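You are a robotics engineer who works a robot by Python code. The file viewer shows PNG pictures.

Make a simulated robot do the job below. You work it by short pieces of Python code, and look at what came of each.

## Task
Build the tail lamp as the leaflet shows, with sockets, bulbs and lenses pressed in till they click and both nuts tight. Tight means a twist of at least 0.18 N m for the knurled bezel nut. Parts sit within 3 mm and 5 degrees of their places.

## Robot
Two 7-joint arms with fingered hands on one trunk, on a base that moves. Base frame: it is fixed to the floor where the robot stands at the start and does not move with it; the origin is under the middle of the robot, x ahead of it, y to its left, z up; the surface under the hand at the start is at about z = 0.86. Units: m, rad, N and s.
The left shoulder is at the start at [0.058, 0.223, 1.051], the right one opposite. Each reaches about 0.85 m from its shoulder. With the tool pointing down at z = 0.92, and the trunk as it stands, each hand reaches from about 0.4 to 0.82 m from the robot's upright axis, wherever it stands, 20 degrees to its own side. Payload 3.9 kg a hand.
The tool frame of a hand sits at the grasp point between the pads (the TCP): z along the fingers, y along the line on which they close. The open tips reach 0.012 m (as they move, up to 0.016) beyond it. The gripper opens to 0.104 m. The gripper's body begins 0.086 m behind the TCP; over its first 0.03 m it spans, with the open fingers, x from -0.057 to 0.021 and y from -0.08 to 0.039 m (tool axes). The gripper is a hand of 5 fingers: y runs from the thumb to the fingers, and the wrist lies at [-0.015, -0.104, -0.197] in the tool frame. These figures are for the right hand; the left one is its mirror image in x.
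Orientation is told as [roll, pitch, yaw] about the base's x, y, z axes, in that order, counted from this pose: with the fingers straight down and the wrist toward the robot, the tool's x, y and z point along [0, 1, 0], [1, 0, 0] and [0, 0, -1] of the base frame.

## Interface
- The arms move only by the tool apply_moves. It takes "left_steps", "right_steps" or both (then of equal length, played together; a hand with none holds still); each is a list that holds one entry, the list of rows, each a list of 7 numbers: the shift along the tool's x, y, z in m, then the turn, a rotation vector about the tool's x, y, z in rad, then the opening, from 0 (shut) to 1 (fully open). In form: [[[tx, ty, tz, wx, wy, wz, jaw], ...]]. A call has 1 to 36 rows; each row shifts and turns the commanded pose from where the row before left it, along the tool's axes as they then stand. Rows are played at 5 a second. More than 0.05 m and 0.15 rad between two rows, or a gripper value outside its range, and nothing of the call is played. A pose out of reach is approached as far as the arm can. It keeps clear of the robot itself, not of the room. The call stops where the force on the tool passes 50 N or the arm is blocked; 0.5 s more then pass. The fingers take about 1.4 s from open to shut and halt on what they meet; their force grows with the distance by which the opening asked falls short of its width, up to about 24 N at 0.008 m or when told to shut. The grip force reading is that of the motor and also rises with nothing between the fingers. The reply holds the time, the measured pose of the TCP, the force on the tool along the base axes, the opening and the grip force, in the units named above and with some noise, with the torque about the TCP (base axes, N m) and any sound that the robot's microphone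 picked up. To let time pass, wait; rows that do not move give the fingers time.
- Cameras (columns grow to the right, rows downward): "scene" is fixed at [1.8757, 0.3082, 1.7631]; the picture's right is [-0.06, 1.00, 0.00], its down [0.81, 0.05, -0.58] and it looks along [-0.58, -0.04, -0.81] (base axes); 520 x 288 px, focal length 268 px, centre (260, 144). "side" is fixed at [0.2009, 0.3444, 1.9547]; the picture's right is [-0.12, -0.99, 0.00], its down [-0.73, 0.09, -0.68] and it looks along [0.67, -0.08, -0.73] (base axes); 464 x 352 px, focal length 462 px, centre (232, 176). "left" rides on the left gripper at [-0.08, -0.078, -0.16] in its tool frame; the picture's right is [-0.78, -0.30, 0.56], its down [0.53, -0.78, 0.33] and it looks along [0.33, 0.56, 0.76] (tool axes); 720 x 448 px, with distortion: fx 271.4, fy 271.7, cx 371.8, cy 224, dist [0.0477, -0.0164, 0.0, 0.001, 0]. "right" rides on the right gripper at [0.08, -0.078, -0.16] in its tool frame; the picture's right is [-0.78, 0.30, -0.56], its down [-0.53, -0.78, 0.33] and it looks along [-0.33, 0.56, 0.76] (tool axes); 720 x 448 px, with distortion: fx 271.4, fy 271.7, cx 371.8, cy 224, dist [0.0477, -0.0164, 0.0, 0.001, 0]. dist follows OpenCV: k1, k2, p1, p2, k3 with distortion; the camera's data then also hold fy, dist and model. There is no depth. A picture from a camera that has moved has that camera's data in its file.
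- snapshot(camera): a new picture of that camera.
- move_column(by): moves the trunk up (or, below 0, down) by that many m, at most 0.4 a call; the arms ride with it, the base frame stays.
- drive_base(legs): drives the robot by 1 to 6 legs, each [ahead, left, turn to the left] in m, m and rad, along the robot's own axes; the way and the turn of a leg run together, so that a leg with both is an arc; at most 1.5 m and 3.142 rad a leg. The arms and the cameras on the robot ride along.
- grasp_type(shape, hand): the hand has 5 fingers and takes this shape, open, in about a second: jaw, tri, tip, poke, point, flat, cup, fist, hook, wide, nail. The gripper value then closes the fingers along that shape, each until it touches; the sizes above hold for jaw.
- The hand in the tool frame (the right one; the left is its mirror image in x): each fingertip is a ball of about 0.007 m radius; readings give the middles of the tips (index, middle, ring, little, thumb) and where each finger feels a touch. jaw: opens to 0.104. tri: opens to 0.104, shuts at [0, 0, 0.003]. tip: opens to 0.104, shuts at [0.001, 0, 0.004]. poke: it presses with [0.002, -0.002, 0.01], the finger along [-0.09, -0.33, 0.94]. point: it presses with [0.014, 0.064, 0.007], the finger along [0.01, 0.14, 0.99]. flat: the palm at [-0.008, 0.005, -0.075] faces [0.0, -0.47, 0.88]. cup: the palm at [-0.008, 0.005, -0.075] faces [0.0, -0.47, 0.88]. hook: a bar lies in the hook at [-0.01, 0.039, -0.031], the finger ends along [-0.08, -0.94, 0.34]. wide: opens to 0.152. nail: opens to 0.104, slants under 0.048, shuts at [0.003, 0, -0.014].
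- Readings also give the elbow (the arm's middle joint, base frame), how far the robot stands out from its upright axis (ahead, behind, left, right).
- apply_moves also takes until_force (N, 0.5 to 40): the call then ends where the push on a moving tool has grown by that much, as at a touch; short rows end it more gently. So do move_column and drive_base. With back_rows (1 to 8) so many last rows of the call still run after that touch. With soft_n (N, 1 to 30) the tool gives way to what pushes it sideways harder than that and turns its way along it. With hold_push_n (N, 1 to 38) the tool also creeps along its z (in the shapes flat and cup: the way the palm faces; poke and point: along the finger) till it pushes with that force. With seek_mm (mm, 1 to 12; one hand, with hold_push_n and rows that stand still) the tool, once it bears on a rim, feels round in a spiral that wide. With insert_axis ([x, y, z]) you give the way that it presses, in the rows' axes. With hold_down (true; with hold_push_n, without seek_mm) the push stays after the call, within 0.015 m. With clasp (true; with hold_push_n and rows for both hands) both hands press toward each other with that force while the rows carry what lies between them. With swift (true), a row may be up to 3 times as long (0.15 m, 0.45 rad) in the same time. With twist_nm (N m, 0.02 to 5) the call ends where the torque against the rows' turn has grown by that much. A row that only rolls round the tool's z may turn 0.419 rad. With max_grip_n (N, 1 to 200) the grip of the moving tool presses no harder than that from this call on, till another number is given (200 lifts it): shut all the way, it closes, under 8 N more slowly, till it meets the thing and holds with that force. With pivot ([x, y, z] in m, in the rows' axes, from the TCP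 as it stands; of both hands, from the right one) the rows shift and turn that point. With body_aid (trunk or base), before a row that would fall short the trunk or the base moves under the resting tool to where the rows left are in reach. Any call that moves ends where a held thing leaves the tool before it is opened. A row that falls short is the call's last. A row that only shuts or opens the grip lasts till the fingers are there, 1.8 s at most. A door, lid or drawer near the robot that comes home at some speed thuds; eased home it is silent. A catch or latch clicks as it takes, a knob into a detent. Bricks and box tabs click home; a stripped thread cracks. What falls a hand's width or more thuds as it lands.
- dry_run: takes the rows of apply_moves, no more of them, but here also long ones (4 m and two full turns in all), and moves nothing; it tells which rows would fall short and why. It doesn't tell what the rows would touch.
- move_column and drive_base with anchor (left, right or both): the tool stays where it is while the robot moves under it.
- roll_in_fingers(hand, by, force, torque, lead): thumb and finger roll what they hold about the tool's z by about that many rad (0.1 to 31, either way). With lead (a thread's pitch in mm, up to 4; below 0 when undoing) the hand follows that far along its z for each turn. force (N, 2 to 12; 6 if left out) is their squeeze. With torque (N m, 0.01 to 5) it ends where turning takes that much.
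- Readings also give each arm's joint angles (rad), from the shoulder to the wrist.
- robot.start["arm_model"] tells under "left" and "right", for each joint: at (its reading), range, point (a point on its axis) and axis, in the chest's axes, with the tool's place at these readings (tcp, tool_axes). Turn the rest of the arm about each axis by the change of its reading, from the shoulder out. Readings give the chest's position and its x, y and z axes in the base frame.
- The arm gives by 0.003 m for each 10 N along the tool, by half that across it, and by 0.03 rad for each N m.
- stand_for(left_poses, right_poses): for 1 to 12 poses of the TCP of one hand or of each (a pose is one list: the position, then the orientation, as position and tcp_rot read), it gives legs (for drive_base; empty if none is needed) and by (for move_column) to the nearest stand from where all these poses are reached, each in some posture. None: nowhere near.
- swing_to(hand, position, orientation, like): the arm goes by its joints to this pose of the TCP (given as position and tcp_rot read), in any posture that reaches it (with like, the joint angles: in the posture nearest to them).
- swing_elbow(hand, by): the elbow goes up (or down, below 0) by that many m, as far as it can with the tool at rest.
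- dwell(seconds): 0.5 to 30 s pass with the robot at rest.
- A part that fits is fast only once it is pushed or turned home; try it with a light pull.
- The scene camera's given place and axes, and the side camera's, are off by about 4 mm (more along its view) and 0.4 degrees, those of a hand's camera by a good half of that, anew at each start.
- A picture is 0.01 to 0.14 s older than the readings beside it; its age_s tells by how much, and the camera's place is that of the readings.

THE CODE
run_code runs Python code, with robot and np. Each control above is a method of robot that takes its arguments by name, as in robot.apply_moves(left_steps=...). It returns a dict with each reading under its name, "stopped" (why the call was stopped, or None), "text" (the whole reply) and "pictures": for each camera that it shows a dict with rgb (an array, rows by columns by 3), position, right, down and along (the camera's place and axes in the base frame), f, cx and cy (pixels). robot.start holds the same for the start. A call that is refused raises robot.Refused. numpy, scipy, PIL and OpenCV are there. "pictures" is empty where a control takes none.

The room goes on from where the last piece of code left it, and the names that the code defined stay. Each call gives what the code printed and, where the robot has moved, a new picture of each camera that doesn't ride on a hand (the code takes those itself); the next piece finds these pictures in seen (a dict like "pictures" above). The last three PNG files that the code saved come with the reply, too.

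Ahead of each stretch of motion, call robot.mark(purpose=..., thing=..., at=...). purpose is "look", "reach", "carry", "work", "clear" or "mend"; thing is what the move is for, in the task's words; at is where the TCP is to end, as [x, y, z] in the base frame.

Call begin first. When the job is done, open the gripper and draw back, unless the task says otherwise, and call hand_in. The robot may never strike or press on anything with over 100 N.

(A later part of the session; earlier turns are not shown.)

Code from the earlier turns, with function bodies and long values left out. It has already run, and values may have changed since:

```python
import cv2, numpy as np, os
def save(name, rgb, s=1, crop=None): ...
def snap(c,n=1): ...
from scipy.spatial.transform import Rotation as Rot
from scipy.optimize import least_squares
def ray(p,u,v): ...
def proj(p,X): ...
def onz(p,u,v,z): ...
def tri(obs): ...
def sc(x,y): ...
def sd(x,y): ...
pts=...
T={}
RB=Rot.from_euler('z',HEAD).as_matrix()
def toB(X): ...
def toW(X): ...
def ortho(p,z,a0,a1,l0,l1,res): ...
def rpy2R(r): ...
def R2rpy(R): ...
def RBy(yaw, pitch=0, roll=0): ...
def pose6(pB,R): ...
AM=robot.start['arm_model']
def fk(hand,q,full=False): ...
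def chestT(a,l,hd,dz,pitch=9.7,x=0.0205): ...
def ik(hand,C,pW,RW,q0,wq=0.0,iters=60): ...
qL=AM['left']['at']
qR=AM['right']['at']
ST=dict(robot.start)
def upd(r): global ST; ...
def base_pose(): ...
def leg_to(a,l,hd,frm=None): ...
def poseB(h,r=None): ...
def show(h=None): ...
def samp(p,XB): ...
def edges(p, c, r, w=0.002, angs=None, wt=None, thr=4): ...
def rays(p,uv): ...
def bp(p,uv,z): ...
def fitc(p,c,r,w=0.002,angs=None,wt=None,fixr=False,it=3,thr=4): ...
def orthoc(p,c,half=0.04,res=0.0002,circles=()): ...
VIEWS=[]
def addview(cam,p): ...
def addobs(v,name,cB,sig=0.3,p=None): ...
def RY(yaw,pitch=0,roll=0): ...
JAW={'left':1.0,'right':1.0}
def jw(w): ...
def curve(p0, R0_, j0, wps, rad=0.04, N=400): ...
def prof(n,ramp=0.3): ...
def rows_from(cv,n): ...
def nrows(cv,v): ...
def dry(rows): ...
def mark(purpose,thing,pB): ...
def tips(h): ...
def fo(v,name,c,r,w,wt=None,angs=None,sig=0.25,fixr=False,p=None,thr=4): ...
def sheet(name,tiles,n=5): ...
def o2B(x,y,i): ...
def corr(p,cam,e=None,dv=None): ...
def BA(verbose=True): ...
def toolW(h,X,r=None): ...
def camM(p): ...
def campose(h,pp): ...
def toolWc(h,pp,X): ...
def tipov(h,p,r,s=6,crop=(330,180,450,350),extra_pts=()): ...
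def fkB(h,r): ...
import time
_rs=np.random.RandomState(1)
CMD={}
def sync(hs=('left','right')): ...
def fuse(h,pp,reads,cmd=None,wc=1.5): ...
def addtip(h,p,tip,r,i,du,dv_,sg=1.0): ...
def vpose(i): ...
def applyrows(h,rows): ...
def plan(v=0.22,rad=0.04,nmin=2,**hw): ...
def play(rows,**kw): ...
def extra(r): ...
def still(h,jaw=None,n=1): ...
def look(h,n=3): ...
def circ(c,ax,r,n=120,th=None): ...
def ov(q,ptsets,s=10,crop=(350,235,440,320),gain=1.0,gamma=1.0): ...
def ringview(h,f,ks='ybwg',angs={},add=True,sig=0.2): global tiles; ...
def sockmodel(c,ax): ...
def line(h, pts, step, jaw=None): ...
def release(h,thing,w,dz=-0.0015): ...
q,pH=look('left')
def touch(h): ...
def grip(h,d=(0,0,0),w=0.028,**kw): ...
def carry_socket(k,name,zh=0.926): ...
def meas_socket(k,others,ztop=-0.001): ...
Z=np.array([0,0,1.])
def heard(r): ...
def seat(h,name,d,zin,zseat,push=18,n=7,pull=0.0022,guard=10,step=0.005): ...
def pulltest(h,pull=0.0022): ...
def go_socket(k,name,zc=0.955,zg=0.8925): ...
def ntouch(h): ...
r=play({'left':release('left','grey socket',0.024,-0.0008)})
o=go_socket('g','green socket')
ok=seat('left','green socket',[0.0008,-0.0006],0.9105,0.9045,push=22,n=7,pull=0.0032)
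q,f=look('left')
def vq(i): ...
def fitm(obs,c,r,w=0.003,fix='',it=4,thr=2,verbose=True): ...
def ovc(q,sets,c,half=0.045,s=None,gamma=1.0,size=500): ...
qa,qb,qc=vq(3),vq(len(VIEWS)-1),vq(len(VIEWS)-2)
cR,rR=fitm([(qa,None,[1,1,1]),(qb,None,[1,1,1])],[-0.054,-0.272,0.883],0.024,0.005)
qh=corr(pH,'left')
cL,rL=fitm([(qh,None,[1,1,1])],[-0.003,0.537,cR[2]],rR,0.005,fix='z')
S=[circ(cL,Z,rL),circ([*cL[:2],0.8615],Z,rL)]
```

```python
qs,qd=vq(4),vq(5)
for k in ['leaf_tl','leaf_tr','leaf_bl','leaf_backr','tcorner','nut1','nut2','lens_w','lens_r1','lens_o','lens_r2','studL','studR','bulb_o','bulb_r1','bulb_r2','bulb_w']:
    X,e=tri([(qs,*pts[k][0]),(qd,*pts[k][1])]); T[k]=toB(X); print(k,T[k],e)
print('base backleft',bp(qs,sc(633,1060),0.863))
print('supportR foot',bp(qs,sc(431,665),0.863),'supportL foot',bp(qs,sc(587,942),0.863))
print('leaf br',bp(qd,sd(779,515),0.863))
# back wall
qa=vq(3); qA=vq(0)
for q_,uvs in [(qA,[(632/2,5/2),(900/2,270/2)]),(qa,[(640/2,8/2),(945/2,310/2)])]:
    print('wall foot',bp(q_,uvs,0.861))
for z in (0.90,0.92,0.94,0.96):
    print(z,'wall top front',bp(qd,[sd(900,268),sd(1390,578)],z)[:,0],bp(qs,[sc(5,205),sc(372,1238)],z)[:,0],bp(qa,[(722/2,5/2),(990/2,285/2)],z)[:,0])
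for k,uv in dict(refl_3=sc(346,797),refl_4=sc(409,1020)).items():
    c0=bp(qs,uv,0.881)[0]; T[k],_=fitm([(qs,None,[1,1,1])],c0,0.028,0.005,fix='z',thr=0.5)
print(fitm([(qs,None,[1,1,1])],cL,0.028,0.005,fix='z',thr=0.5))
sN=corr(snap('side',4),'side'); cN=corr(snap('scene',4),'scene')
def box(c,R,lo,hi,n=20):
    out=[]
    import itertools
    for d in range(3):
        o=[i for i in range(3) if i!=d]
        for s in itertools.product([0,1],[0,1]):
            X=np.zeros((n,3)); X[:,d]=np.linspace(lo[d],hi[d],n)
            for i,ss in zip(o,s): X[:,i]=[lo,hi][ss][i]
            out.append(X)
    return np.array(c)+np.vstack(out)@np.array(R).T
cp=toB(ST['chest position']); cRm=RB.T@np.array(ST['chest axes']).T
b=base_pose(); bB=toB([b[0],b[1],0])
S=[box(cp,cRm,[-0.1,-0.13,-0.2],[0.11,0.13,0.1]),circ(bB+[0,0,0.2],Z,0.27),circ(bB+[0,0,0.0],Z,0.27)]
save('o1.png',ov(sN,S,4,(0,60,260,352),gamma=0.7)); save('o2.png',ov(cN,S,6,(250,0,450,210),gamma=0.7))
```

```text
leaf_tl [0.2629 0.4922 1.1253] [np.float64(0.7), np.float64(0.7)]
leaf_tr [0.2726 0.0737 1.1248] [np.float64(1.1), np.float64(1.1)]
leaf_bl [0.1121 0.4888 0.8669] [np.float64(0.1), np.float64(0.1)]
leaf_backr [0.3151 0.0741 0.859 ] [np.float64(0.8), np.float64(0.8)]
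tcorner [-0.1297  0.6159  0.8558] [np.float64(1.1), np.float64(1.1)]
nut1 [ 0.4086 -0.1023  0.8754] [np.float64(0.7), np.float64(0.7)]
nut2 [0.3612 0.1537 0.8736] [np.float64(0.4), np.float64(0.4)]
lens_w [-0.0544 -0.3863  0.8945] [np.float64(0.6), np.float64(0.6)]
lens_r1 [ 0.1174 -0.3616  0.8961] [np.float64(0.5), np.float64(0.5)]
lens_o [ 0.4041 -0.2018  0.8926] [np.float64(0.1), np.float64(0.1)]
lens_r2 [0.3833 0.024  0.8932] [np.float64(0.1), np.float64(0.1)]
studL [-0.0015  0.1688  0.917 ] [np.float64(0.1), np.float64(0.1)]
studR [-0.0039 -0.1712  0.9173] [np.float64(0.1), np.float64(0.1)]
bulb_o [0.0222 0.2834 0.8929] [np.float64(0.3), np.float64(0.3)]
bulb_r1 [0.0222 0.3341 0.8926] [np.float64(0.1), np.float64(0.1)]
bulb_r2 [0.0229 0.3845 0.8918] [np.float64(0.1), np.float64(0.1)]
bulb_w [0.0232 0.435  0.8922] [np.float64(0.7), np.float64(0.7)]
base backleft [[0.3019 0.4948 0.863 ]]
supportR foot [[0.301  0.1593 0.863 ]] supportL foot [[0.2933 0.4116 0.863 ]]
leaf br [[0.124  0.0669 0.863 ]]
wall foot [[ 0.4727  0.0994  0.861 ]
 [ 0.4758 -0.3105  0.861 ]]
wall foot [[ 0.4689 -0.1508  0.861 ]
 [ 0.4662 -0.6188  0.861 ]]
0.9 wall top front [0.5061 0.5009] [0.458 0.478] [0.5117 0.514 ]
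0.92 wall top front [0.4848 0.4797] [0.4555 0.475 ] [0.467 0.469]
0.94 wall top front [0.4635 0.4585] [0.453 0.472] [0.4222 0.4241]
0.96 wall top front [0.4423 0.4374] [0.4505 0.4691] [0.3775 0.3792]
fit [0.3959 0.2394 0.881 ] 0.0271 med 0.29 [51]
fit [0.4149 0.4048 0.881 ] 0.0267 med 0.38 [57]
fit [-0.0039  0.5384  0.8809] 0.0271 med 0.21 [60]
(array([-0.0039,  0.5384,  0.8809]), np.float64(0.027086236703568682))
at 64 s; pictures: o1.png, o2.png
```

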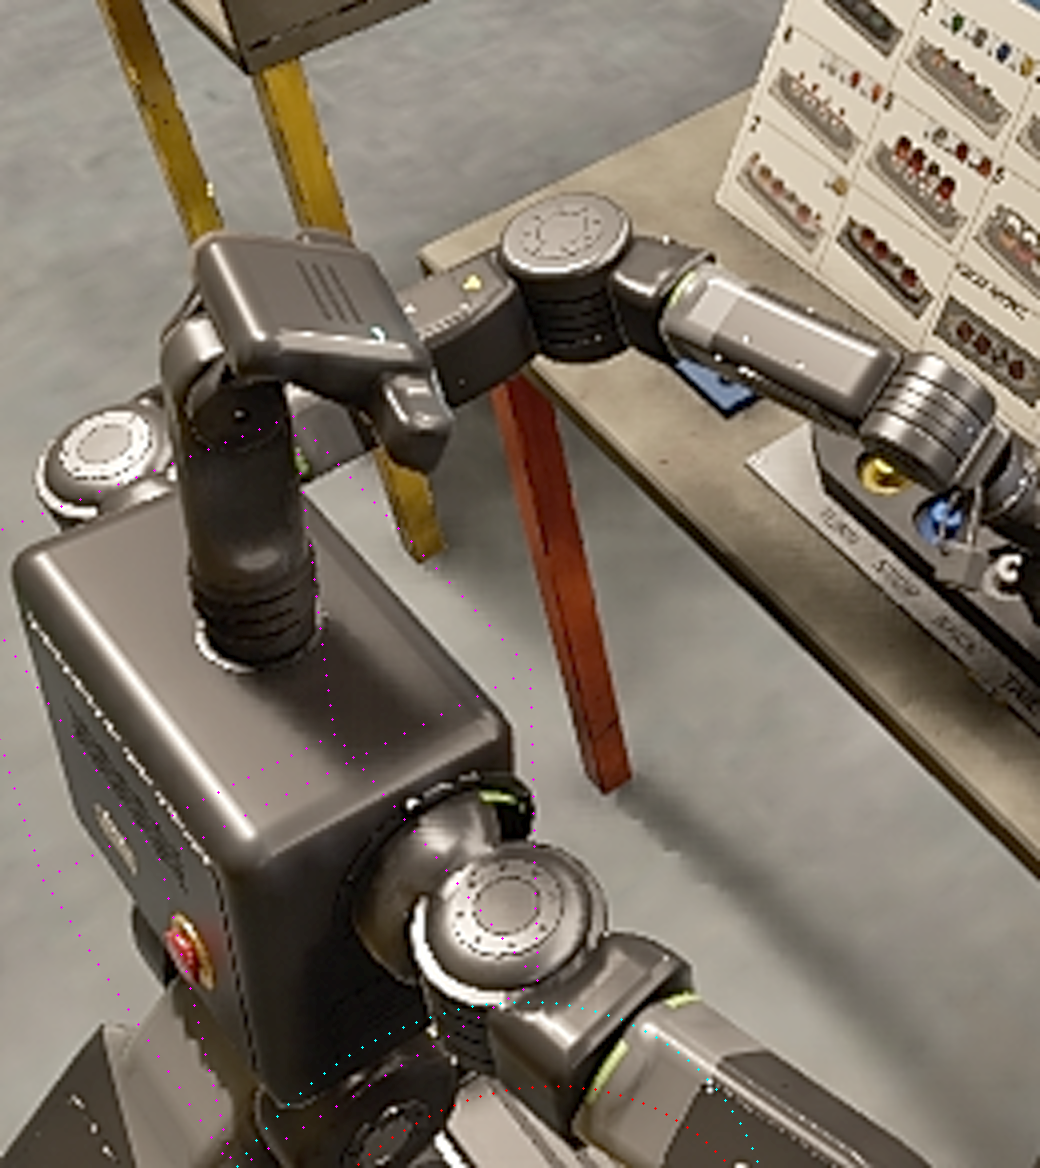

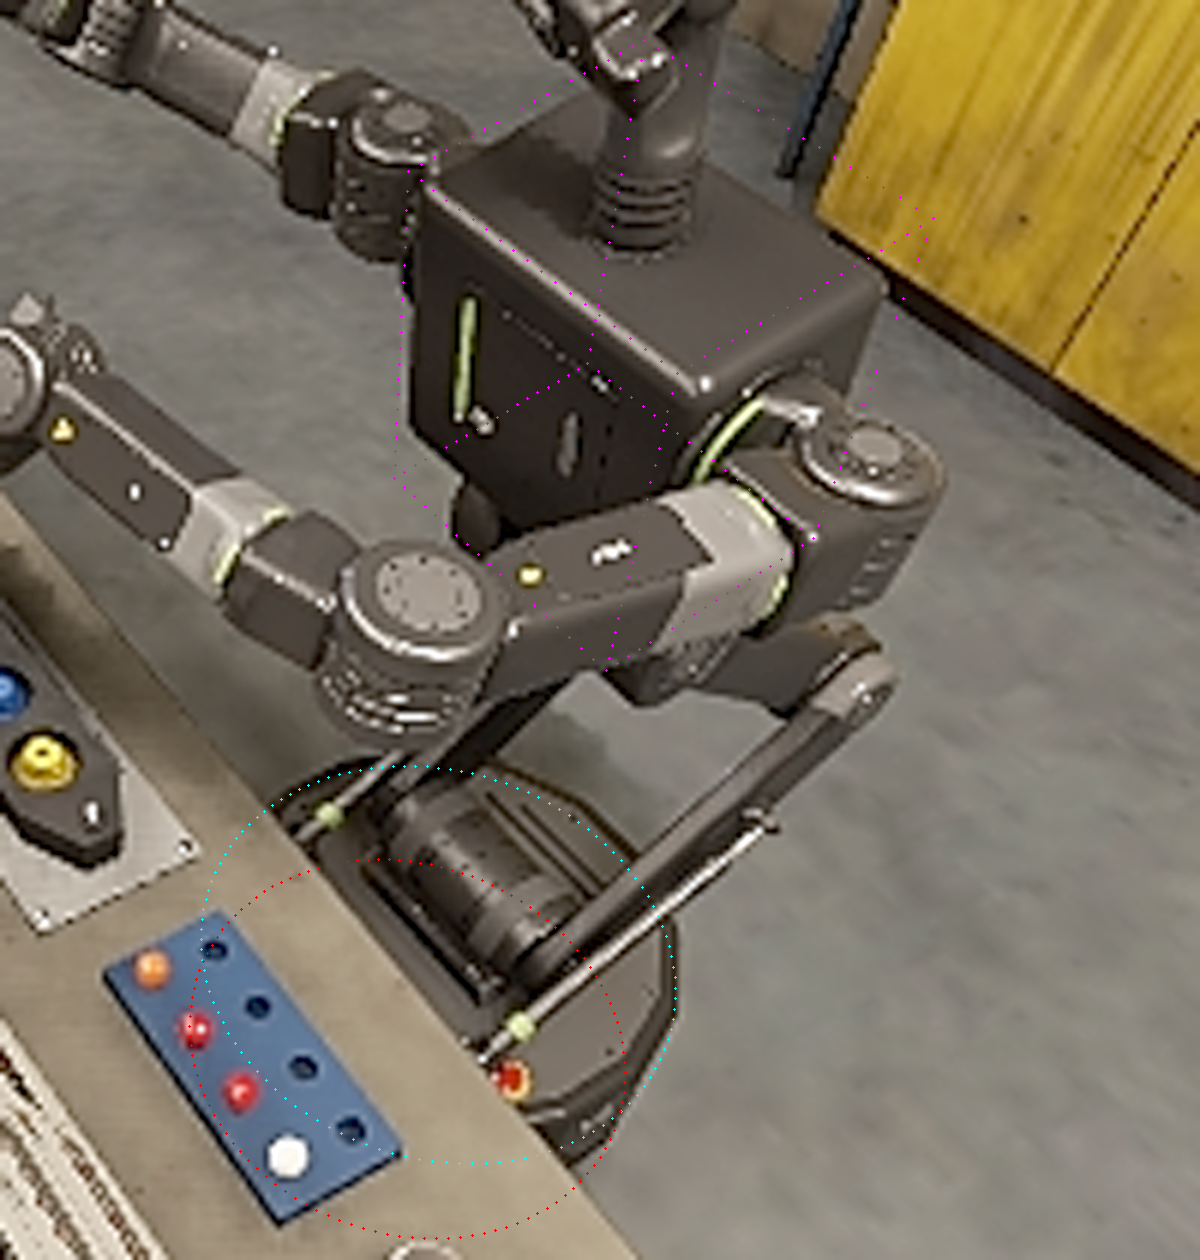

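```python
from scipy.spatial import cKDTree
def quad(a,b,c,d,st=0.006):
    a,b,c,d=map(np.array,(a,b,c,d)); n=int(np.linalg.norm(b-a)/st)+2; m=int(np.linalg.norm(d-a)/st)+2
    u,v=np.meshgrid(np.linspace(0,1,n),np.linspace(0,1,m)); u=u.reshape(-1,1); v=v.reshape(-1,1)
    return (1-u)*(1-v)*a+u*(1-v)*b+u*v*c+(1-u)*v*d
LEAF=np.vstack([quad([0.112,0.490,0.863],[0.123,0.068,0.863],[0.274,0.072,1.127],[0.264,0.494,1.127]),
  quad([0.12,0.158,0.863],[0.301,0.159,0.863],[0.245,0.158,1.08],[0.245,0.158,1.08]),
  quad([0.115,0.41,0.863],[0.294,0.412,0.863],[0.24,0.41,1.08],[0.24,0.41,1.08])])
WALL=np.vstack([quad([0.468,-0.62,0.86],[0.472,0.62,0.86],[0.472,0.62,0.925],[0.468,-0.62,0.925]),quad([0.468,-0.62,0.925],[0.472,0.62,0.925],[0.495,0.62,0.925],[0.49,-0.62,0.925])])
KD=cKDTree(LEAF); KW=cKDTree(WALL)
def handpts(h,w=0.07):
    y=w/2+0.007
    L=[([0.009,y,0.004],0.008),([-0.009,y,0.004],0.008),([0,-y,0.002],0.009),([0.009,y+0.014,-0.012],0.009),([-0.009,y+0.014,-0.012],0.009),([0.006,y+0.012,-0.04],0.011),([-0.012,y+0.012,-0.04],0.011),
       ([0,-y-0.003,-0.025],0.011),([0,-0.05,-0.06],0.018),([-0.028,0.02,-0.04],0.012),([-0.046,0.018,-0.048],0.012),
       ([0.003,0.02,-0.075],0.02),([-0.038,0.02,-0.075],0.02),([0.0,-0.02,-0.1],0.024),([-0.034,-0.02,-0.1],0.024),([-0.015,-0.05,-0.125],0.04),([-0.015,-0.071,-0.153],0.042),
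       ([0.084,-0.085,-0.17],0.028),([0.04,-0.075,-0.157],0.012)]
    X=np.array([l[0] for l in L]); 
    if h=='left': X=X*[-1,1,1]
    return X,np.array([l[1] for l in L])
def armpts(psB):
    t=np.linspace(0,1,7)[:,None]
    X=np.vstack([psB[1:2],psB[2]+t*(psB[3]-psB[2]),psB[3:4],psB[4]+t*(psB[5]-psB[4]),psB[5:6]])
    return X,np.r_[0.075,[0.052]*7,0.07,[0.048]*7,0.058]
def clear_hand(h,p,R,w=0.07):
    X,r=handpts(h,w); X=p+X@R.T; return (KD.query(X)[0]-r).min(),(KW.query(X)[0]-r).min()
def clear_arm(psB):
    X,r=armpts(psB); return min((KD.query(X)[0]-r).min(),(X[:,2]-r-0.92).min())
for h,k in [('left','refl_4'),('left','refl_3'),('right','refl_3'),('right','refl_4'),('right','nut2'),('left','nut2')]:
    print(h,k,[(y,tuple((np.array(clear_hand(h,np.r_[T[k][:2],0.879],RY(y),0.07 if k[0]=='r' else 0.035))*1000).round().astype(int).tolist())) for y in range(-120,121,20)])
def swivels(h,C,pB,R,n=24):
    # all arm postures for one tool pose, by elbow swivel
    cp,cR=C; out=[]; q=np.array(qL if h=='left' else qR); rng=np.array(AM[h]['range'])
    p=(toW(pB)-cp)@cR; Rc=cR.T@RB@R
    sgn=1 if h=='left' else -1
    Sh=np.array([0.0378,0.2231*sgn,0.0004]); W=p+Rc@np.array([0.015*sgn,-0.1045,-0.1973]); d=np.linalg.norm(W-Sh)
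    l1,l2=0.3283,0.303
    if d>0.625 or d<0.2: return out
    u=(W-Sh)/d; x=(l1*l1-l2*l2+d*d)/(2*d); rr=np.sqrt(max(l1*l1-x*x,0))
    up=cR.T@np.array([0,0,1.]); e1=up-u*(up@u); e1/=np.linalg.norm(e1); e2=np.cross(e1,u)*sgn
    for ph in n:
        E=Sh+x*u+rr*(np.cos(np.radians(ph))*e2+np.sin(np.radians(ph))*e1)
        q=anaik(h,Sh,E,W,Rc)
        out.append((ph,q,np.minimum(q-rng[:,0],rng[:,1]-q).min(),toB(np.array([Sh,Sh,Sh+(E-Sh)*0.3,E,E+(W-E)*0.33,W,W])@cR.T+cp)))
    return out
def Rx_(a): return np.array([[1,0,0],[0,np.cos(a),-np.sin(a)],[0,np.sin(a),np.cos(a)]])
def Ry_(a): return np.array([[np.cos(a),0,np.sin(a)],[0,1,0],[-np.sin(a),0,np.cos(a)]])
def Rz_(a): return np.array([[np.cos(a),-np.sin(a),0],[np.sin(a),np.cos(a),0],[0,0,1]])
RT0={h:fk(h,np.zeros(7))[1] for h in ['left','right']}
def anaik(h,Sh,E,W,Rc):
    sgn=1 if h=='left' else -1
    a=E-Sh; b=W-E; a=a/np.linalg.norm(a); b=b/np.linalg.norm(b); ax=np.cross(a,b); bend=np.arctan2(np.linalg.norm(ax),a@b); ax/=np.linalg.norm(ax)
    q4=bend+0.0632+0.0637
    ua=Rot.from_rotvec(-0.0632*ax).apply(a)     # upper arm axis (local -z)
    zl=-ua; yl=-ax; R3=np.array([np.cross(yl,zl),yl,zl]).T
    e=Rot.from_matrix(R3).as_euler('YXZ')
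    c=[(e[0],e[1],e[2]),(e[0]+np.pi,np.pi-e[1],e[2]+np.pi)]
    R4=R3@Ry_(-q4); M=R4.T@Rc@RT0[h].T
    f=Rot.from_matrix(M).as_euler('ZYZ'); g=[(f[0],f[1],f[2]),(f[0]+np.pi,-f[1],f[2]+np.pi)]
    rng=np.array(AM[h]['range']); best=None
    wr=lambda x:(x+np.pi)%(2*np.pi)-np.pi
    for e in c:
        for f in g:
            q=wr(np.array([-e[0],sgn*e[1],sgn*e[2],q4,sgn*f[0],-f[1],sgn*f[2]]))
            if np.sign(q[5])!=-sgn and abs(q[5])>0.0 and not ANYWRIST: continue
            m=np.minimum(q-rng[:,0],rng[:,1]-q).min()
            if best is None or m>best[0]: best=(m,q)
    return best[1]
ANYWRIST=False
Cn=(np.array(ST['chest position']),np.array(ST['chest axes']).T)
for h in ['left','right']:
    print(ST[h+'_joint angles'],toB(ST[h+'_elbow']))
    for ph,q,m,ps in swivels(h,Cn,*poseB(h),[-30,-15,0,15]): print(ph,q.round(2),round(m,2),ps[3],(fk(h,q)[0]@Cn[1].T+Cn[0]-ST[h+'_position']).round(4))
```

```text
left refl_4 [(-120, (93, 14)), (-100, (83, 2)), (-80, (57, -3)), (-60, (29, -4)), (-40, (21, -4)), (-20, (45, -9)), (0, (48, -9)), (20, (48, -7)), (40, (62, -1)), (60, (82, 12)), (80, (82, 29)), (100, (74, 32)), (120, (75, 16))]
left refl_3 [(-120, (65, 32)), (-100, (63, 21)), (-80, (37, 15)), (-60, (21, 14)), (-40, (17, 15)), (-20, (18, 9)), (0, (28, 10)), (20, (52, 10)), (40, (44, 17)), (60, (49, 30)), (80, (67, 48)), (100, (83, 50)), (120, (83, 34))]
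right refl_3 [(-120, (65, 34)), (-100, (76, 50)), (-80, (75, 47)), (-60, (73, 30)), (-40, (60, 17)), (-20, (52, 10)), (0, (48, 10)), (20, (27, 9)), (40, (17, 15)), (60, (19, 14)), (80, (18, 15)), (100, (47, 21)), (120, (86, 32))]
right refl_4 [(-120, (73, 17)), (-100, (75, 32)), (-80, (85, 29)), (-60, (78, 12)), (-40, (58, -1)), (-20, (47, -7)), (0, (50, -9)), (20, (44, -9)), (40, (19, -3)), (60, (35, -4)), (80, (54, -4)), (100, (79, 3)), (120, (88, 14))]
right nut2 [(-120, (15, 68)), (-100, (19, 84)), (-80, (28, 85)), (-60, (25, 73)), (-40, (7, 65)), (-20, (-10, 61)), (0, (-5, 62)), (20, (-5, 60)), (40, (-23, 54)), (60, (-12, 48)), (80, (2, 49)), (100, (30, 55)), (120, (35, 64))]
left nut2 [(-120, (39, 64)), (-100, (31, 55)), (-80, (5, 49)), (-60, (-11, 49)), (-40, (-15, 54)), (-20, (-7, 60)), (0, (-9, 62)), (20, (-8, 61)), (40, (13, 65)), (60, (25, 73)), (80, (27, 85)), (100, (16, 83)), (120, (18, 67))]
[1.805, -0.063, -1.492, 1.323, 1.196, -1.157, 0.742] [-0.1584  0.2693  1.0767]
-30 [ 1.52 -0.14 -1.11  1.31  0.85 -1.43  0.56] 0.26 [-0.1649  0.2411  0.9918] [0.0013 0.0001 0.0002]
-15 [ 1.66 -0.09 -1.31  1.31  1.04 -1.29  0.66] 0.31 [-0.157   0.2573  1.034 ] [0.0014 0.0001 0.0005]
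0 [ 1.82 -0.06 -1.51  1.31  1.22 -1.15  0.73] 0.34 [-0.1566  0.2647  1.0794] [0.0015 0.0001 0.0008]
15 [ 1.97 -0.07 -1.71  1.31  1.39 -0.99  0.78] 0.33 [-0.1638  0.2627  1.1247] [0.0015 0.0001 0.001 ]
[1.67, 1.415, -0.897, 1.813, -1.691, 1.566, -2.768] [-0.4019 -0.4649  1.0619]
-30 [ 1.4   1.36 -0.58  1.81 -1.75  1.64 -2.78] 0.22 [-0.3877 -0.4626  1.0412] [-0.0009  0.0003  0.0002]
-15 [ 2.59  1.44 -1.93  1.81 -1.59  1.42 -2.76] 0.24 [-0.4208 -0.4673  1.0926] [-0.0009  0.0004  0.0004]
0 [ 0.15  1.85  0.36  1.81 -1.44  1.21 -2.77] 0.23 [-0.4461 -0.4585  1.1479] [-0.001   0.0005  0.0006]
15 [ 0.27  2.04  0.08  1.81 -1.26  1.   -2.82] 0.18 [-0.4618 -0.4369  1.2031] [-0.001   0.0006  0.0008]
at 64 s; pictures: none, as the robot has not moved
```

```python
def body_clear(a,l,hd,dz):
    R=Rz_(np.radians(hd))[:2,:2]; c=np.array([a,l])
    if dz<0.07: P_=[(0.135,0.135),(-0.1,0.135),(-0.2,0.1)]
    elif dz<0.16: P_=[(0.07,0.11),(-0.1,0.11),(-0.25,0.1)]
    else: P_=[(0.02,0.11),(-0.25,0.12)]
    P_=np.array([(x,s*y) for x,y in P_ for s in (1,-1)])@R.T+c
    d=(-0.13-P_[:,0]).min()
    for leg in [(-0.087,0.56),(-0.087,-0.56),(-0.07,1.04)]: d=min(d,np.linalg.norm(c-leg)-0.28-0.03)
    return d
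def fast_eval(h,a,l,hd,dz,pB,R,phs):
    # clearance only
    Rh=Rz_(np.radians(hd)); sgn=1 if h=='left' else -1
    Sh=np.array([a,l,1.051+dz])+Rh@[0.058,0.223*sgn,0]; W=pB+R@np.array([0.015*sgn,-0.1045,-0.1973]); d=np.linalg.norm(W-Sh)
    if d>0.612: return None
    u=(W-Sh)/d; x=(0.3283**2-0.303**2+d*d)/(2*d); rr=np.sqrt(0.3283**2-x*x)
    e1=Z-u*u[2]; e1/=np.linalg.norm(e1); e2=np.cross(e1,u)*sgn; out=[]
    for ph in phs:
        E=Sh+x*u+rr*(np.cos(np.radians(ph))*e2+np.sin(np.radians(ph))*e1)
        out.append(clear_arm(np.array([Sh,Sh,Sh+(E-Sh)*0.3,E,E+(W-E)*0.33,W,W])))
    return np.array(out)
phs=[-15,0,15,30,45,60,75]
def search(h,k,yaws,ls,hds,top=10,dzs=(0,0.1,0.2),amax=-0.18):
    res=[]; pB=np.r_[T[k][:2],0.879]
    for yaw in yaws:
        R=RY(yaw); ch,cw=clear_hand(h,pB,R,0.07 if k[0]=='r' else 0.035)
        if ch<0.015 or cw<0.005: continue
        for dz in dzs:
          for hd in hds:
            for l in ls:
                aa=[a for a in np.arange(-0.44,amax+1e-6,0.02) if body_clear(a,l,hd,dz)>=0.04]
                if not aa: continue
                a=max(aa); c=fast_eval(h,a,l,hd,dz,pB,R,phs)
                if c is None or c.max()<0.03: continue
                sw=swivels(h,chestT(a,l,hd,dz),pB,R,phs); m=np.array([s[2] for s in sw])
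                ok=(c>0.025)&(m>0.12)
                if ok.any(): res.append((round(float(np.minimum(c,0.07)[ok].sum()),3),yaw,round(a,2),round(l,2),hd,dz,(c*1000).round().astype(int).tolist(),m.round(2).tolist()))
    res.sort(key=lambda x:-x[0]); print(h,k,len(res))
    for x in res[:top]: print('  ',x)
    return res
t=time.time()
R4=search('left','refl_4',[-120,-105,-90],np.arange(0.1,0.95,0.05),range(-90,31,15)); print(time.time()-t)
R3=search('right','refl_3',[90,105,120],np.arange(-0.3,0.45,0.05),range(-30,91,15))
R3l=search('left','refl_3',[-120,-105,-90,20,60,75,90],np.arange(-0.45,0.95,0.07),range(-90,91,15))
RN=search('right','nut2',[90,100,110,120],np.arange(-0.3,0.45,0.05),range(-30,91,15))
RNl=search('left','nut2',[50,60,75,90],np.arange(-0.45,0.2,0.05),range(-90,91,15))
```

```text
left refl_4 0
0.6726090908050537
right refl_3 127
   (0.222, 105, np.float64(-0.3), np.float64(-0.0), 75, 0.1, [43, 39, 32, 27, 25, 26, 29], [0.77, 0.77, 0.94, 0.83, 0.69, 0.55, 0.42])
   (0.211, 90, np.float64(-0.3), np.float64(-0.05), 75, 0.2, [28, 28, 28, 29, 31, 32, 33], [0.62, 0.65, 0.74, 0.48, 0.13, 0.22, 0.21])
   (0.205, 90, np.float64(-0.28), np.float64(0.05), 60, 0.2, [29, 29, 30, 33, 36, 40, 43], [0.62, 0.64, 0.73, 0.34, 0.08, 0.17, 0.18])
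   (0.198, 105, np.float64(-0.3), np.float64(-0.1), 75, 0.1, [51, 46, 40, 34, 27, 21, 16], [0.82, 0.88, 0.67, 0.16, 0.32, 0.36, 0.33])
   (0.192, 105, np.float64(-0.3), np.float64(-0.05), 75, 0.1, [49, 44, 38, 32, 28, 24, 23], [0.8, 0.89, 0.46, 0.56, 0.62, 0.51, 0.38])
   (0.183, 105, np.float64(-0.28), np.float64(-0.05), 60, 0.2, [35, 37, 37, 37, 37, 35, 33], [0.88, 0.88, 0.88, 0.49, 0.14, -0.13, -0.09])
   (0.181, 105, np.float64(-0.3), np.float64(-0.0), 75, 0.2, [22, 23, 26, 31, 36, 42, 46], [0.88, 1.02, 1.09, 0.71, 0.17, 0.26, 0.23])
   (0.173, 105, np.float64(-0.28), np.float64(0.15), 60, 0.2, [10, 11, 17, 27, 39, 51, 56], [0.81, 0.97, 1.11, 0.34, 0.27, 0.32, 0.28])
   (0.167, 105, np.float64(-0.28), np.float64(0.1), 60, 0.2, [22, 23, 28, 34, 42, 51, 54], [0.86, 1.01, 1.15, 0.4, 0.08, 0.18, 0.18])
   (0.162, 90, np.float64(-0.3), np.float64(-0.1), 75, 0.1, [49, 44, 38, 31, 25, 19, 15], [0.45, 0.48, 0.54, 0.39, 0.5, 0.44, 0.3])
left refl_3 10
   (0.058, -105, np.float64(-0.28), np.float64(0.25), -60, 0.2, [-36, -37, -9, 19, 37, 52, 58], [0.73, 0.75, 0.52, 0.3, -0.04, -0.16, 0.19])
   (0.049, -90, np.float64(-0.28), np.float64(0.25), -60, 0.2, [-43, -37, -15, 9, 28, 40, 49], [0.78, 0.57, 0.26, 0.35, -0.07, -0.03, 0.38])
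   (0.046, -105, np.float64(-0.28), np.float64(0.18), -45, 0.2, [-45, -43, -17, 8, 25, 38, 46], [0.68, 0.81, 0.55, 0.27, -0.05, -0.18, 0.14])
   (0.043, -90, np.float64(-0.28), np.float64(0.18), -60, 0.2, [-40, -45, -26, 0, 19, 33, 43], [0.61, 0.39, 0.25, 0.32, -0.05, -0.11, 0.27])
   (0.04, -90, np.float64(-0.28), np.float64(0.25), -45, 0.2, [-45, -42, -14, 7, 25, 35, 40], [0.93, 0.93, 0.66, 0.32, -0.09, -0.02, 0.17])
   (0.039, -90, np.float64(-0.3), np.float64(0.25), -75, 0.2, [-40, -45, -26, -2, 17, 30, 39], [0.42, 0.35, 0.39, 0.3, -0.06, -0.1, 0.27])
   (0.037, -90, np.float64(-0.28), np.float64(0.18), -45, 0.2, [-35, -40, -23, 0, 18, 30, 37], [0.85, 0.89, 0.62, 0.3, -0.08, -0.07, 0.25])
   (0.034, -90, np.float64(-0.28), np.float64(0.11), -60, 0.2, [-44, -39, -29, -7, 9, 23, 34], [0.52, 0.31, 0.32, 0.3, -0.03, -0.18, 0.16])
   (0.031, -90, np.float64(-0.3), np.float64(0.18), -75, 0.2, [-43, -39, -29, -8, 7, 21, 31], [0.36, 0.27, 0.34, 0.28, -0.04, -0.17, 0.17])
   (0.031, -90, np.float64(-0.28), np.float64(0.11), -45, 0.2, [-46, -44, -30, -7, 9, 22, 31], [0.76, 0.84, 0.58, 0.28, -0.06, -0.13, 0.22])
right nut2 351
   (0.458, 110, np.float64(-0.3), np.float64(-0.25), 75, 0.1, [83, 81, 79, 75, 69, 60, 50], [0.83, 0.88, 0.71, 0.25, 0.14, 0.2, 0.21])
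   (0.457, 110, np.float64(-0.28), np.float64(-0.0), 60, 0.2, [73, 73, 72, 69, 65, 60, 53], [0.86, 1.02, 1.15, 0.3, 0.15, 0.23, 0.22])
   (0.455, 110, np.float64(-0.3), np.float64(-0.2), 75, 0.1, [83, 83, 80, 75, 68, 59, 48], [0.8, 0.86, 0.63, 0.22, 0.36, 0.4, 0.28])
   (0.455, 120, np.float64(-0.3), np.float64(-0.2), 75, 0.1, [87, 85, 81, 76, 69, 60, 47], [0.71, 0.83, 0.69, 0.16, 0.24, 0.29, 0.29])
   (0.452, 120, np.float64(-0.3), np.float64(-0.15), 75, 0.1, [82, 85, 81, 75, 68, 58, 45], [0.69, 0.82, 0.56, 0.39, 0.5, 0.47, 0.34])
   (0.45, 110, np.float64(-0.3), np.float64(-0.15), 75, 0.1, [78, 82, 79, 74, 67, 57, 46], [0.79, 0.87, 0.36, 0.6, 0.62, 0.47, 0.33])
   (0.45, 110, np.float64(-0.3), np.float64(-0.1), 75, 0.2, [73, 73, 72, 69, 64, 57, 50], [0.88, 1.03, 1.13, 0.44, 0.29, 0.33, 0.28])
   (0.448, 110, np.float64(-0.3), np.float64(-0.25), 90, 0.1, [83, 81, 78, 74, 66, 56, 46], [0.8, 0.8, 0.95, 0.85, 0.73, 0.61, 0.49])
   (0.448, 120, np.float64(-0.28), np.float64(0.05), 60, 0.2, [66, 67, 67, 66, 64, 61, 56], [0.7, 0.86, 1.0, 0.31, 0.22, 0.28, 0.26])
   (0.447, 100, np.float64(-0.3), np.float64(-0.25), 75, 0.1, [74, 74, 74, 70, 64, 57, 47], [0.58, 0.62, 0.67, 0.16, 0.24, 0.29, 0.21])
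left nut2 0
at 64 s; pictures: none, as the robot has not moved
```

```python
def RT(yaw,lean=0,pitch=0):  # lean: turn about the pinch axis (tool y); pitch: about tool x
    return RY(yaw)@Rot.from_rotvec([0,np.radians(lean),0]).as_matrix()@Rot.from_rotvec([np.radians(pitch),0,0]).as_matrix()
def search2(h,k,ors,ls,hds,top=10,dzs=(0,0.1,0.2),amax=-0.18,bm=0.03,cwmin=0.004,phs=phs):
    res=[]; pB=np.r_[T[k][:2],0.879]
    stands=[]
    for dz in dzs:
      for hd in hds:
        for l in ls:
            aa=[a for a in np.arange(-0.44,amax+1e-6,0.01) if body_clear(a,l,hd,dz)>=bm]
            if aa: stands.append((max(aa),l,hd,dz))
    for o in ors:
        R=RT(*o); ch,cw=clear_hand(h,pB,R,0.066 if k[0]=='r' else 0.035)
        if ch<0.015 or cw<cwmin: continue
        for a,l,hd,dz in stands:
            c=fast_eval(h,a,l,hd,dz,pB,R,phs)
            if c is None or c.max()<0.025: continue
            sw=swivels(h,chestT(a,l,hd,dz),pB,R,phs); m=np.array([s[2] for s in sw]); j=[int(np.minimum(s[1]-np.array(AM[h]['range'])[:,0],np.array(AM[h]['range'])[:,1]-s[1]).argmin()+1) for s in sw]
            ok=(c>0.02)&(m>0.1)
            res.append((round(float(np.minimum(c,0.06)[ok].sum()+0.01*m.max()),3),o,round(float(a),2),round(float(l),2),hd,dz,int(ch*1000),int(cw*1000),(c*1000).round().astype(int).tolist(),m.round(2).tolist(),j))
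    res.sort(key=lambda x:-x[0]); print(h,k,len(res))
    for x in res[:top]: print('  ',x)
    return res
t=time.time()
R4=search2('left','refl_4',[(y,0) for y in (-120,-110,-100)],np.arange(0.2,1.0,0.05),range(-105,1,15))
R4b=search2('left','refl_4',[(y,le) for y in (-120,-105,-90,-75) for le in (-15,-8,8,15)],np.arange(0.2,1.0,0.05),range(-105,1,15),top=14)
R4c=search2('right','refl_4',[(y,le) for y in (-120,-90,-60,-45) for le in (-10,0,10)],np.arange(0.2,1.0,0.07),range(0,106,15),top=6); print(time.time()-t)
```

```text
left refl_4 17
   (0.056, (-110, 0), -0.24, 0.25, -30, 0.2, 99, 7, [12, 16, 21, 28, 35, 43, 49], [0.55, 0.66, 0.53, 0.26, -0.02, -0.24, -0.05], [6, 6, 5, 5, 5, 5, 1])
   (0.028, (-110, 0), -0.26, 0.25, -45, 0.2, 99, 7, [0, 4, 11, 22, 33, 45, 54], [0.5, 0.62, 0.55, 0.29, -0.02, -0.28, 0.01], [6, 6, 5, 5, 1, 5, 5])
   (0.026, (-120, 0), -0.24, 0.25, -30, 0.2, 93, 13, [1, 5, 12, 20, 29, 38, 46], [0.44, 0.54, 0.54, 0.29, 0.02, -0.25, -0.11], [6, 6, 5, 5, 5, 5, 1])
   (0.006, (-120, 0), -0.26, 0.25, -45, 0.2, 93, 13, [-8, -4, 5, 17, 31, 43, 53], [0.4, 0.51, 0.57, 0.32, 0.06, -0.22, -0.07], [6, 6, 5, 5, 5, 5, 5])
   (0.006, (-120, 0), -0.24, 0.2, -30, 0.2, 93, 13, [-21, -17, -7, 5, 17, 29, 37], [0.37, 0.47, 0.55, 0.31, 0.05, -0.22, -0.15], [6, 6, 6, 5, 5, 5, 1])
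   (0.006, (-110, 0), -0.31, 0.3, -60, 0.2, 99, 7, [-22, -18, -10, 0, 12, 23, 32], [0.46, 0.56, 0.52, 0.26, -0.0, -0.28, -0.0], [6, 6, 5, 5, 5, 5, 5])
   (0.006, (-110, 0), -0.26, 0.2, -45, 0.2, 99, 7, [-28, -24, -12, 3, 19, 34, 45], [0.43, 0.54, 0.55, 0.3, 0.03, -0.24, -0.04], [6, 6, 5, 5, 5, 5, 5])
   (0.006, (-110, 0), -0.24, 0.2, -30, 0.2, 99, 7, [-13, -9, -2, 9, 20, 32, 41], [0.48, 0.59, 0.53, 0.27, 0.0, -0.28, -0.07], [6, 6, 5, 5, 5, 5, 1])
   (0.006, (-110, 0), -0.21, 0.2, -15, 0.2, 99, 7, [-8, -5, 0, 8, 16, 24, 31], [0.5, 0.6, 0.51, 0.25, -0.03, -0.25, -0.16], [6, 6, 5, 5, 5, 5, 1])
   (0.005, (-120, 0), -0.31, 0.3, -60, 0.2, 93, 13, [-27, -24, -14, -3, 9, 19, 26], [0.36, 0.44, 0.51, 0.3, 0.04, -0.22, -0.13], [6, 6, 6, 5, 5, 5, 1])
left refl_4 323
   (0.342, (-90, 15), -0.33, 0.8, -75, 0.1, 46, 15, [69, 69, 66, 61, 55, 48, 37], [1.01, 1.01, 0.69, 0.17, 0.22, -0.28, 0.25], [4, 4, 3, 3, 1, 5, 2])
   (0.332, (-90, 15), -0.33, 0.8, -90, 0.1, 46, 15, [69, 68, 64, 59, 53, 44, 32], [0.88, 0.5, 0.88, 0.65, 0.2, -0.17, 0.38], [1, 1, 3, 5, 5, 5, 5])
   (0.314, (-90, 15), -0.36, 0.85, -90, 0.1, 46, 15, [61, 59, 56, 53, 47, 39, 30], [0.79, 0.79, 0.79, 0.19, 0.1, -0.25, 0.16], [4, 4, 4, 1, 5, 5, 5])
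   (0.313, (-75, 8), -0.33, 0.8, -90, 0.1, 33, 4, [64, 62, 58, 53, 47, 38, 26], [0.92, 0.54, 0.9, 0.83, 0.42, -0.17, 0.25], [1, 1, 2, 5, 5, 5, 5])
   (0.303, (-105, 15), -0.33, 0.8, -75, 0.1, 73, 20, [87, 86, 83, 79, 72, 63, 54], [0.85, 0.85, 0.64, 0.27, -0.06, -0.12, 0.18], [4, 4, 5, 3, 5, 5, 1])
   (0.302, (-120, 15), -0.33, 0.8, -90, 0.1, 90, 27, [93, 91, 88, 82, 74, 65, 54], [0.79, 0.73, 0.45, 0.15, -0.17, -0.07, 0.24], [4, 5, 5, 5, 5, 5, 5])
   (0.298, (-105, 8), -0.33, 0.8, -90, 0.1, 80, 12, [88, 86, 83, 78, 70, 61, 50], [0.82, 0.81, 0.53, 0.23, -0.1, -0.12, 0.21], [4, 5, 5, 5, 5, 5, 5])
   (0.298, (-105, 15), -0.33, 0.8, -90, 0.1, 73, 20, [85, 85, 82, 76, 68, 59, 48], [0.99, 0.69, 0.64, 0.31, -0.08, -0.07, 0.32], [6, 1, 5, 5, 5, 5, 5])
   (0.297, (-90, 8), -0.33, 0.8, -75, 0.1, 55, 7, [81, 79, 77, 72, 66, 57, 48], [0.86, 0.86, 0.73, 0.26, 0.07, -0.22, 0.18], [4, 4, 3, 3, 5, 5, 5])
   (0.297, (-90, 15), -0.33, 0.8, -60, 0.1, 46, 15, [64, 63, 61, 57, 53, 48, 41], [0.67, 0.67, 0.67, 0.42, 0.12, -0.21, -0.08], [4, 4, 4, 3, 3, 5, 2])
   (0.293, (-90, 8), -0.33, 0.8, -90, 0.1, 55, 7, [80, 78, 76, 70, 62, 53, 43], [1.0, 0.71, 0.76, 0.44, 0.04, -0.16, 0.26], [6, 1, 5, 5, 5, 5, 5])
   (0.293, (-90, 15), -0.33, 0.8, -75, 0.2, 46, 15, [61, 61, 58, 55, 51, 45, 36], [0.84, 0.84, 0.84, 0.57, 0.1, -0.14, -0.09], [4, 4, 4, 3, 5, 1, 1])
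   (0.293, (-75, 8), -0.33, 0.8, -75, 0.1, 33, 4, [65, 63, 59, 55, 49, 42, 31], [1.01, 1.01, 0.68, 0.18, 0.22, -0.07, 0.07], [4, 4, 3, 3, 1, 5, 5])
   (0.292, (-90, 15), -0.37, 0.75, -75, 0, 46, 15, [38, 56, 56, 56, 49, 39, 27], [0.93, 0.86, 0.35, 0.48, 0.12, -0.28, 0.12], [6, 3, 1, 5, 5, 5, 5])
right refl_4 36
   (0.164, (-120, 0), -0.29, 0.27, 90, 0.2, 73, 16, [-41, -31, -4, 24, 38, 47, 50], [-0.04, 0.07, 0.2, 0.32, 0.44, 0.55, 0.36], [6, 6, 6, 6, 6, 6, 1])
   (0.139, (-90, -10), -0.29, 0.27, 90, 0.2, 89, 28, [-40, -30, -1, 24, 39, 45, 48], [-0.02, 0.09, 0.22, 0.09, 0.5, 0.63, 0.47], [6, 6, 6, 1, 6, 6, 1])
   (0.137, (-90, 0), -0.29, 0.27, 90, 0.2, 79, 38, [-37, -28, -1, 20, 33, 38, 39], [0.0, 0.13, 0.28, 0.39, 0.6, 0.76, 0.64], [6, 6, 6, 3, 6, 6, 1])
   (0.123, (-120, 10), -0.29, 0.27, 90, 0.2, 65, 24, [-41, -32, -3, 20, 34, 40, 43], [-0.05, 0.08, 0.21, 0.2, 0.49, 0.62, 0.42], [6, 6, 6, 1, 6, 6, 1])
   (0.118, (-60, -10), -0.28, 0.27, 75, 0.2, 96, 8, [-56, -38, 5, 22, 30, 33, 30], [0.03, 0.16, 0.3, 0.33, 0.13, 0.22, 0.21], [6, 6, 6, 3, 1, 1, 1])
   (0.111, (-90, 0), -0.28, 0.27, 75, 0.2, 79, 38, [-57, -38, 2, 28, 38, 40, 39], [-0.02, 0.11, 0.25, 0.41, 0.04, 0.14, 0.15], [6, 6, 6, 6, 1, 1, 1])
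17.151612520217896
at 64 s; pictures: none, as the robot has not moved
```

```python
r=play({'left':release('left','green socket',0.024,-0.0008)}); show('left')
RgL=RY(-20); RgR=RY(25)
tL=np.array([-0.0015,0.5383,0.8808]); tR=np.array([-0.056,-0.2749,0.8808])
mark('reach','reflectors',tR)
r=upd(robot.grasp_type(shape='tri',hand='right')); extra(r); JAW['right']=1.0; sync()
pl=CMD['left'][0]; pr=CMD['right'][0]
rows=plan(left=[(np.r_[pl[:2],0.96],None,jw(0.031)),(np.r_[tL[:2],0.96],RgL,jw(0.068)),(tL,None,None)],
          right=[(np.r_[tR[:2],0.95],RgR,jw(0.068)),(tR,None,None)],rad=0.04,v=0.24)
print(len(rows['left'])); dry(rows)
r=play(rows); show()
def meas_refl(h,c0,zt=None,angs=None,name=None):
    q,f=look(h,3); a,R=campose(h,f)
    c,r_=fitm([(q,angs,[1,1,1])],c0,0.0263,0.004,fix='zr'); o=(c-a)@R; print(h,'refl',c,'in tool',o)
    img=ovc(q,[circ(c,Z,0.0263),circ(c-[0,0,0.02],Z,0.0263)],c,0.055,size=700)
    return c,o,img,q,f
cl,ol,i1,_,_=meas_refl('left',[-0.001,0.5383,0.881]); cr,or_,i2,_,_=meas_refl('right',[-0.056,-0.2749,0.881]); save('o1.png',np.hstack([i1,i2]))
```

```text
> left_touch: [[-0.0151, 0.0251, 0.0061], [0.009, 0.0266, 0.0066], -, -, [-0.0044, -0.025, 0.0064]]
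cmd left [-0.0053 -0.1045  0.9053] [ -0.    -0.09 -40.  ] cmd-read mm [0.7 1.7 0.1] n 12 rms 0.91
left p [-0.0061 -0.1063  0.9052] rpy [ -0.1  -0.3 -40.3] F [-0.7  0.7  2. ] M [-0.03  0.02 -0.06] w 0.0277 gf 6.6 q [1.805, -0.065, -1.491, 1.319, 1.197, -1.155, 0.738] elb [-0.158  0.269  1.077]
t 66.6 base [-0.534   0.0785] 1.05 chest z 1.0581 stopped None
   > left_touch: [[-0.0058, 0.0119, 0.0031], [0.0058, 0.0138, 0.0024], -, -, [-0.0012, -0.0087, 0.0022]]
cmd left [-0.0052 -0.1046  0.9053] [ -0.02  -0.09 -40.  ] cmd-read mm [ 0.   1.  -0.7] n 12 rms 0.86
cmd right [-0.062  -0.3585  1.0304] [-0.23 -0.14  0.15] cmd-read mm [ 0.3 -0.5 -0.5] n 12 rms 0.96
19
dry: right hand would fall short: row 12 (row 12: joint 7 at its end (1 is at the shoulder); short by 0.007 m and 0.035 rad; another posture of the arm reaches the last pose; with body_aid the robot looks for a place from which the rows are in reach)
left fingertips at the last pose, as now bent (base frame): [[1.522, 0.479, 0.878], [1.539, 0.482, 0.878], [1.55, 0.509, 0.945], [1.561, 0.512, 0.95], [1.523, 0.51, 0.879]]
right fingertips at the last pose, as now bent (base frame): [[0.876, 0.065, 0.878], [0.868, 0.05, 0.877], [0.804, 0.07, 0.933], [0.796, 0.062, 0.936], [0.772, 0.119, 0.879]]
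   > right hand out of reach, approached as far as the arm can: row 12 (row 12: joint 7 at its end (1 is at the shoulder); short by 0.009 m and 0.035 rad)
cmd left [-0.0025  0.3481  0.96  ] [ -0.02   0.02 -25.94] cmd-read mm [0.9 0.7 2.9] n 12 rms 0.85
cmd right [-0.0567 -0.2837  0.9549] [-0.09  0.03 22.67] cmd-read mm [1.7 2.2 0.8] n 12 rms 0.87
left p [-0.0034  0.3474  0.9571] rpy [ -0.2  -0.1 -26. ] F [ 0.3 -0.4  0.6] M [0.03 0.02 0.01] w 0.0558 gf 0.2 q [1.873, 1.098, -1.407, 1.824, 1.532, -1.203, 0.284] elb [-0.324  0.587  1.078]
right p [-0.0584 -0.2859  0.9541] rpy [ 0.1  0.1 22.4] F [ 0.4 -0.5 -0.3] M [-0.02  0.01 -0.04] w 0.0675 gf 0.2 q [1.417, 1.415, -0.878, 1.93, -1.569, 1.3, -3.004] elb [-0.401 -0.462  1.041]
t 70.6 base [-0.534   0.0785] 1.05 chest z 1.0556 stopped None
fit [-0.0006  0.5395  0.881 ] 0.0263 med 0.22 [42]
left refl [-0.0006  0.5395  0.881 ] in tool [ 0.1735 -0.0823  0.077 ]
fit [-0.0559 -0.2755  0.881 ] 0.0263 med 0.2 [60]
right refl [-0.0559 -0.2755  0.881 ] in tool [0.0077 0.0051 0.0734]
at 71 s; pictures: scene, side, o1.png
```

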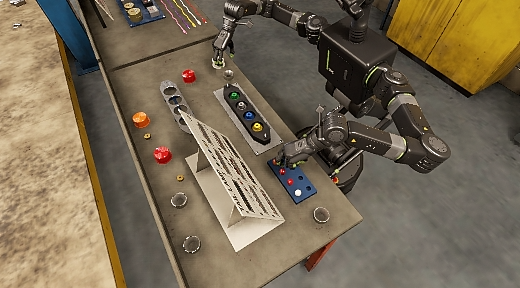

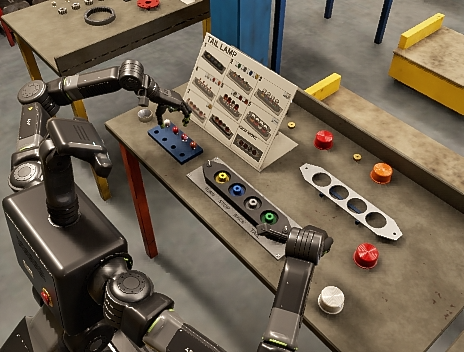

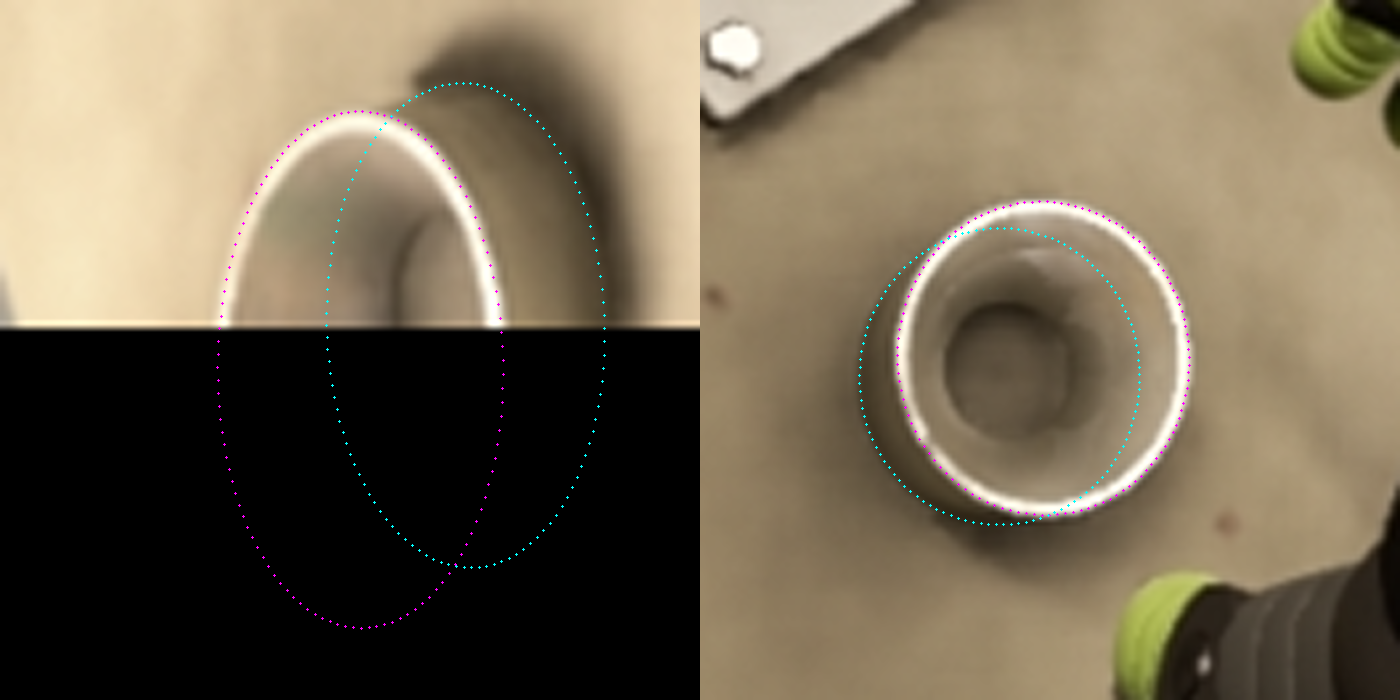

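```python
def reach_ok(rows):
    r=robot.dry_run(**{h+'_steps':[x[:36]] for h,x in rows.items()})
    ok=r['text'].startswith('every row is in reach')
    if not ok: print('DRY:',r['text'].split('\n')[0])
    return ok
def go(rows,**kw):
    assert reach_ok(rows); return play(rows,**kw)
RgR=RY(10); tL=np.array([-0.0012,0.539,0.8808]); tR=np.array([-0.056,-0.2753,0.8808])
rows=plan(left=[(np.r_[tL[:2],0.955],RgL,jw(0.068)),(tL,None,None)],right=[(np.r_[tR[:2],0.92],RgR,jw(0.068)),(tR,None,None)],rad=0.04,v=0.22)
r=go(rows); show()
cl,ol,i1,_,_=meas_refl('left',[-0.001,0.5383,0.881]); cr,or_,i2,_,_=meas_refl('right',[-0.056,-0.2749,0.881]); save('o1.png',np.hstack([i1,i2])); tips('left'); tips('right')
```

```text
cmd left [-0.0012  0.5388  0.8807] [  0.01   0.03 -19.99] cmd-read mm [2.4 0.  0. ] n 12 rms 0.87
cmd right [-0.0564 -0.2751  0.8804] [-0.02  0.01 10.  ] cmd-read mm [-0.7  0.8  1.7] n 12 rms 0.87
left p [-0.0036  0.5388  0.8807] rpy [  0.   -0.1 -20.2] F [-0.4  0.   0. ] M [0.01 0.01 0.05] w 0.0663 gf 0.1 q [1.632, 1.34, -1.37, 1.536, 1.67, -1.035, -0.209] elb [-0.399  0.62   1.049]
right p [-0.0557 -0.276   0.8787] rpy [-0.1  0.1 10.1] F [-0.3 -0.9 -0.5] M [-0.02  0.    0.  ] w 0.0675 gf 0.2 q [1.26, 1.445, -0.981, 2.058, -1.855, 1.124, -2.655] elb [-0.414 -0.466  1.037]
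t 73.5 base [-0.534   0.0785] 1.05 chest z 1.0602 stopped None
fit [-0.0018  0.5385  0.881 ] 0.0263 med 0.18 [59]
left refl [-0.0018  0.5385  0.881 ] in tool [ 0.0004  0.0004 -0.0001]
fit [-0.0564 -0.275   0.881 ] 0.0263 med 0.12 [55]
right refl [-0.0564 -0.275   0.881 ] in tool [ 0.0004 -0.     -0.0009]
left [[-0.0092, 0.0412, 0.0045], [0.0076, 0.0415, 0.0032], [0.0242, -0.0067, -0.0554], [0.0351, -0.0079, -0.0622], [-0.0002, -0.0425, 0.0027]]
right [[0.0097, 0.041, 0.0046], [-0.0094, 0.0418, 0.0042], [-0.0249, -0.0069, -0.0554], [-0.0368, -0.008, -0.0614], [0.0004, -0.0423, 0.0028]]
at 73 s; pictures: scene, side, o1.png
```

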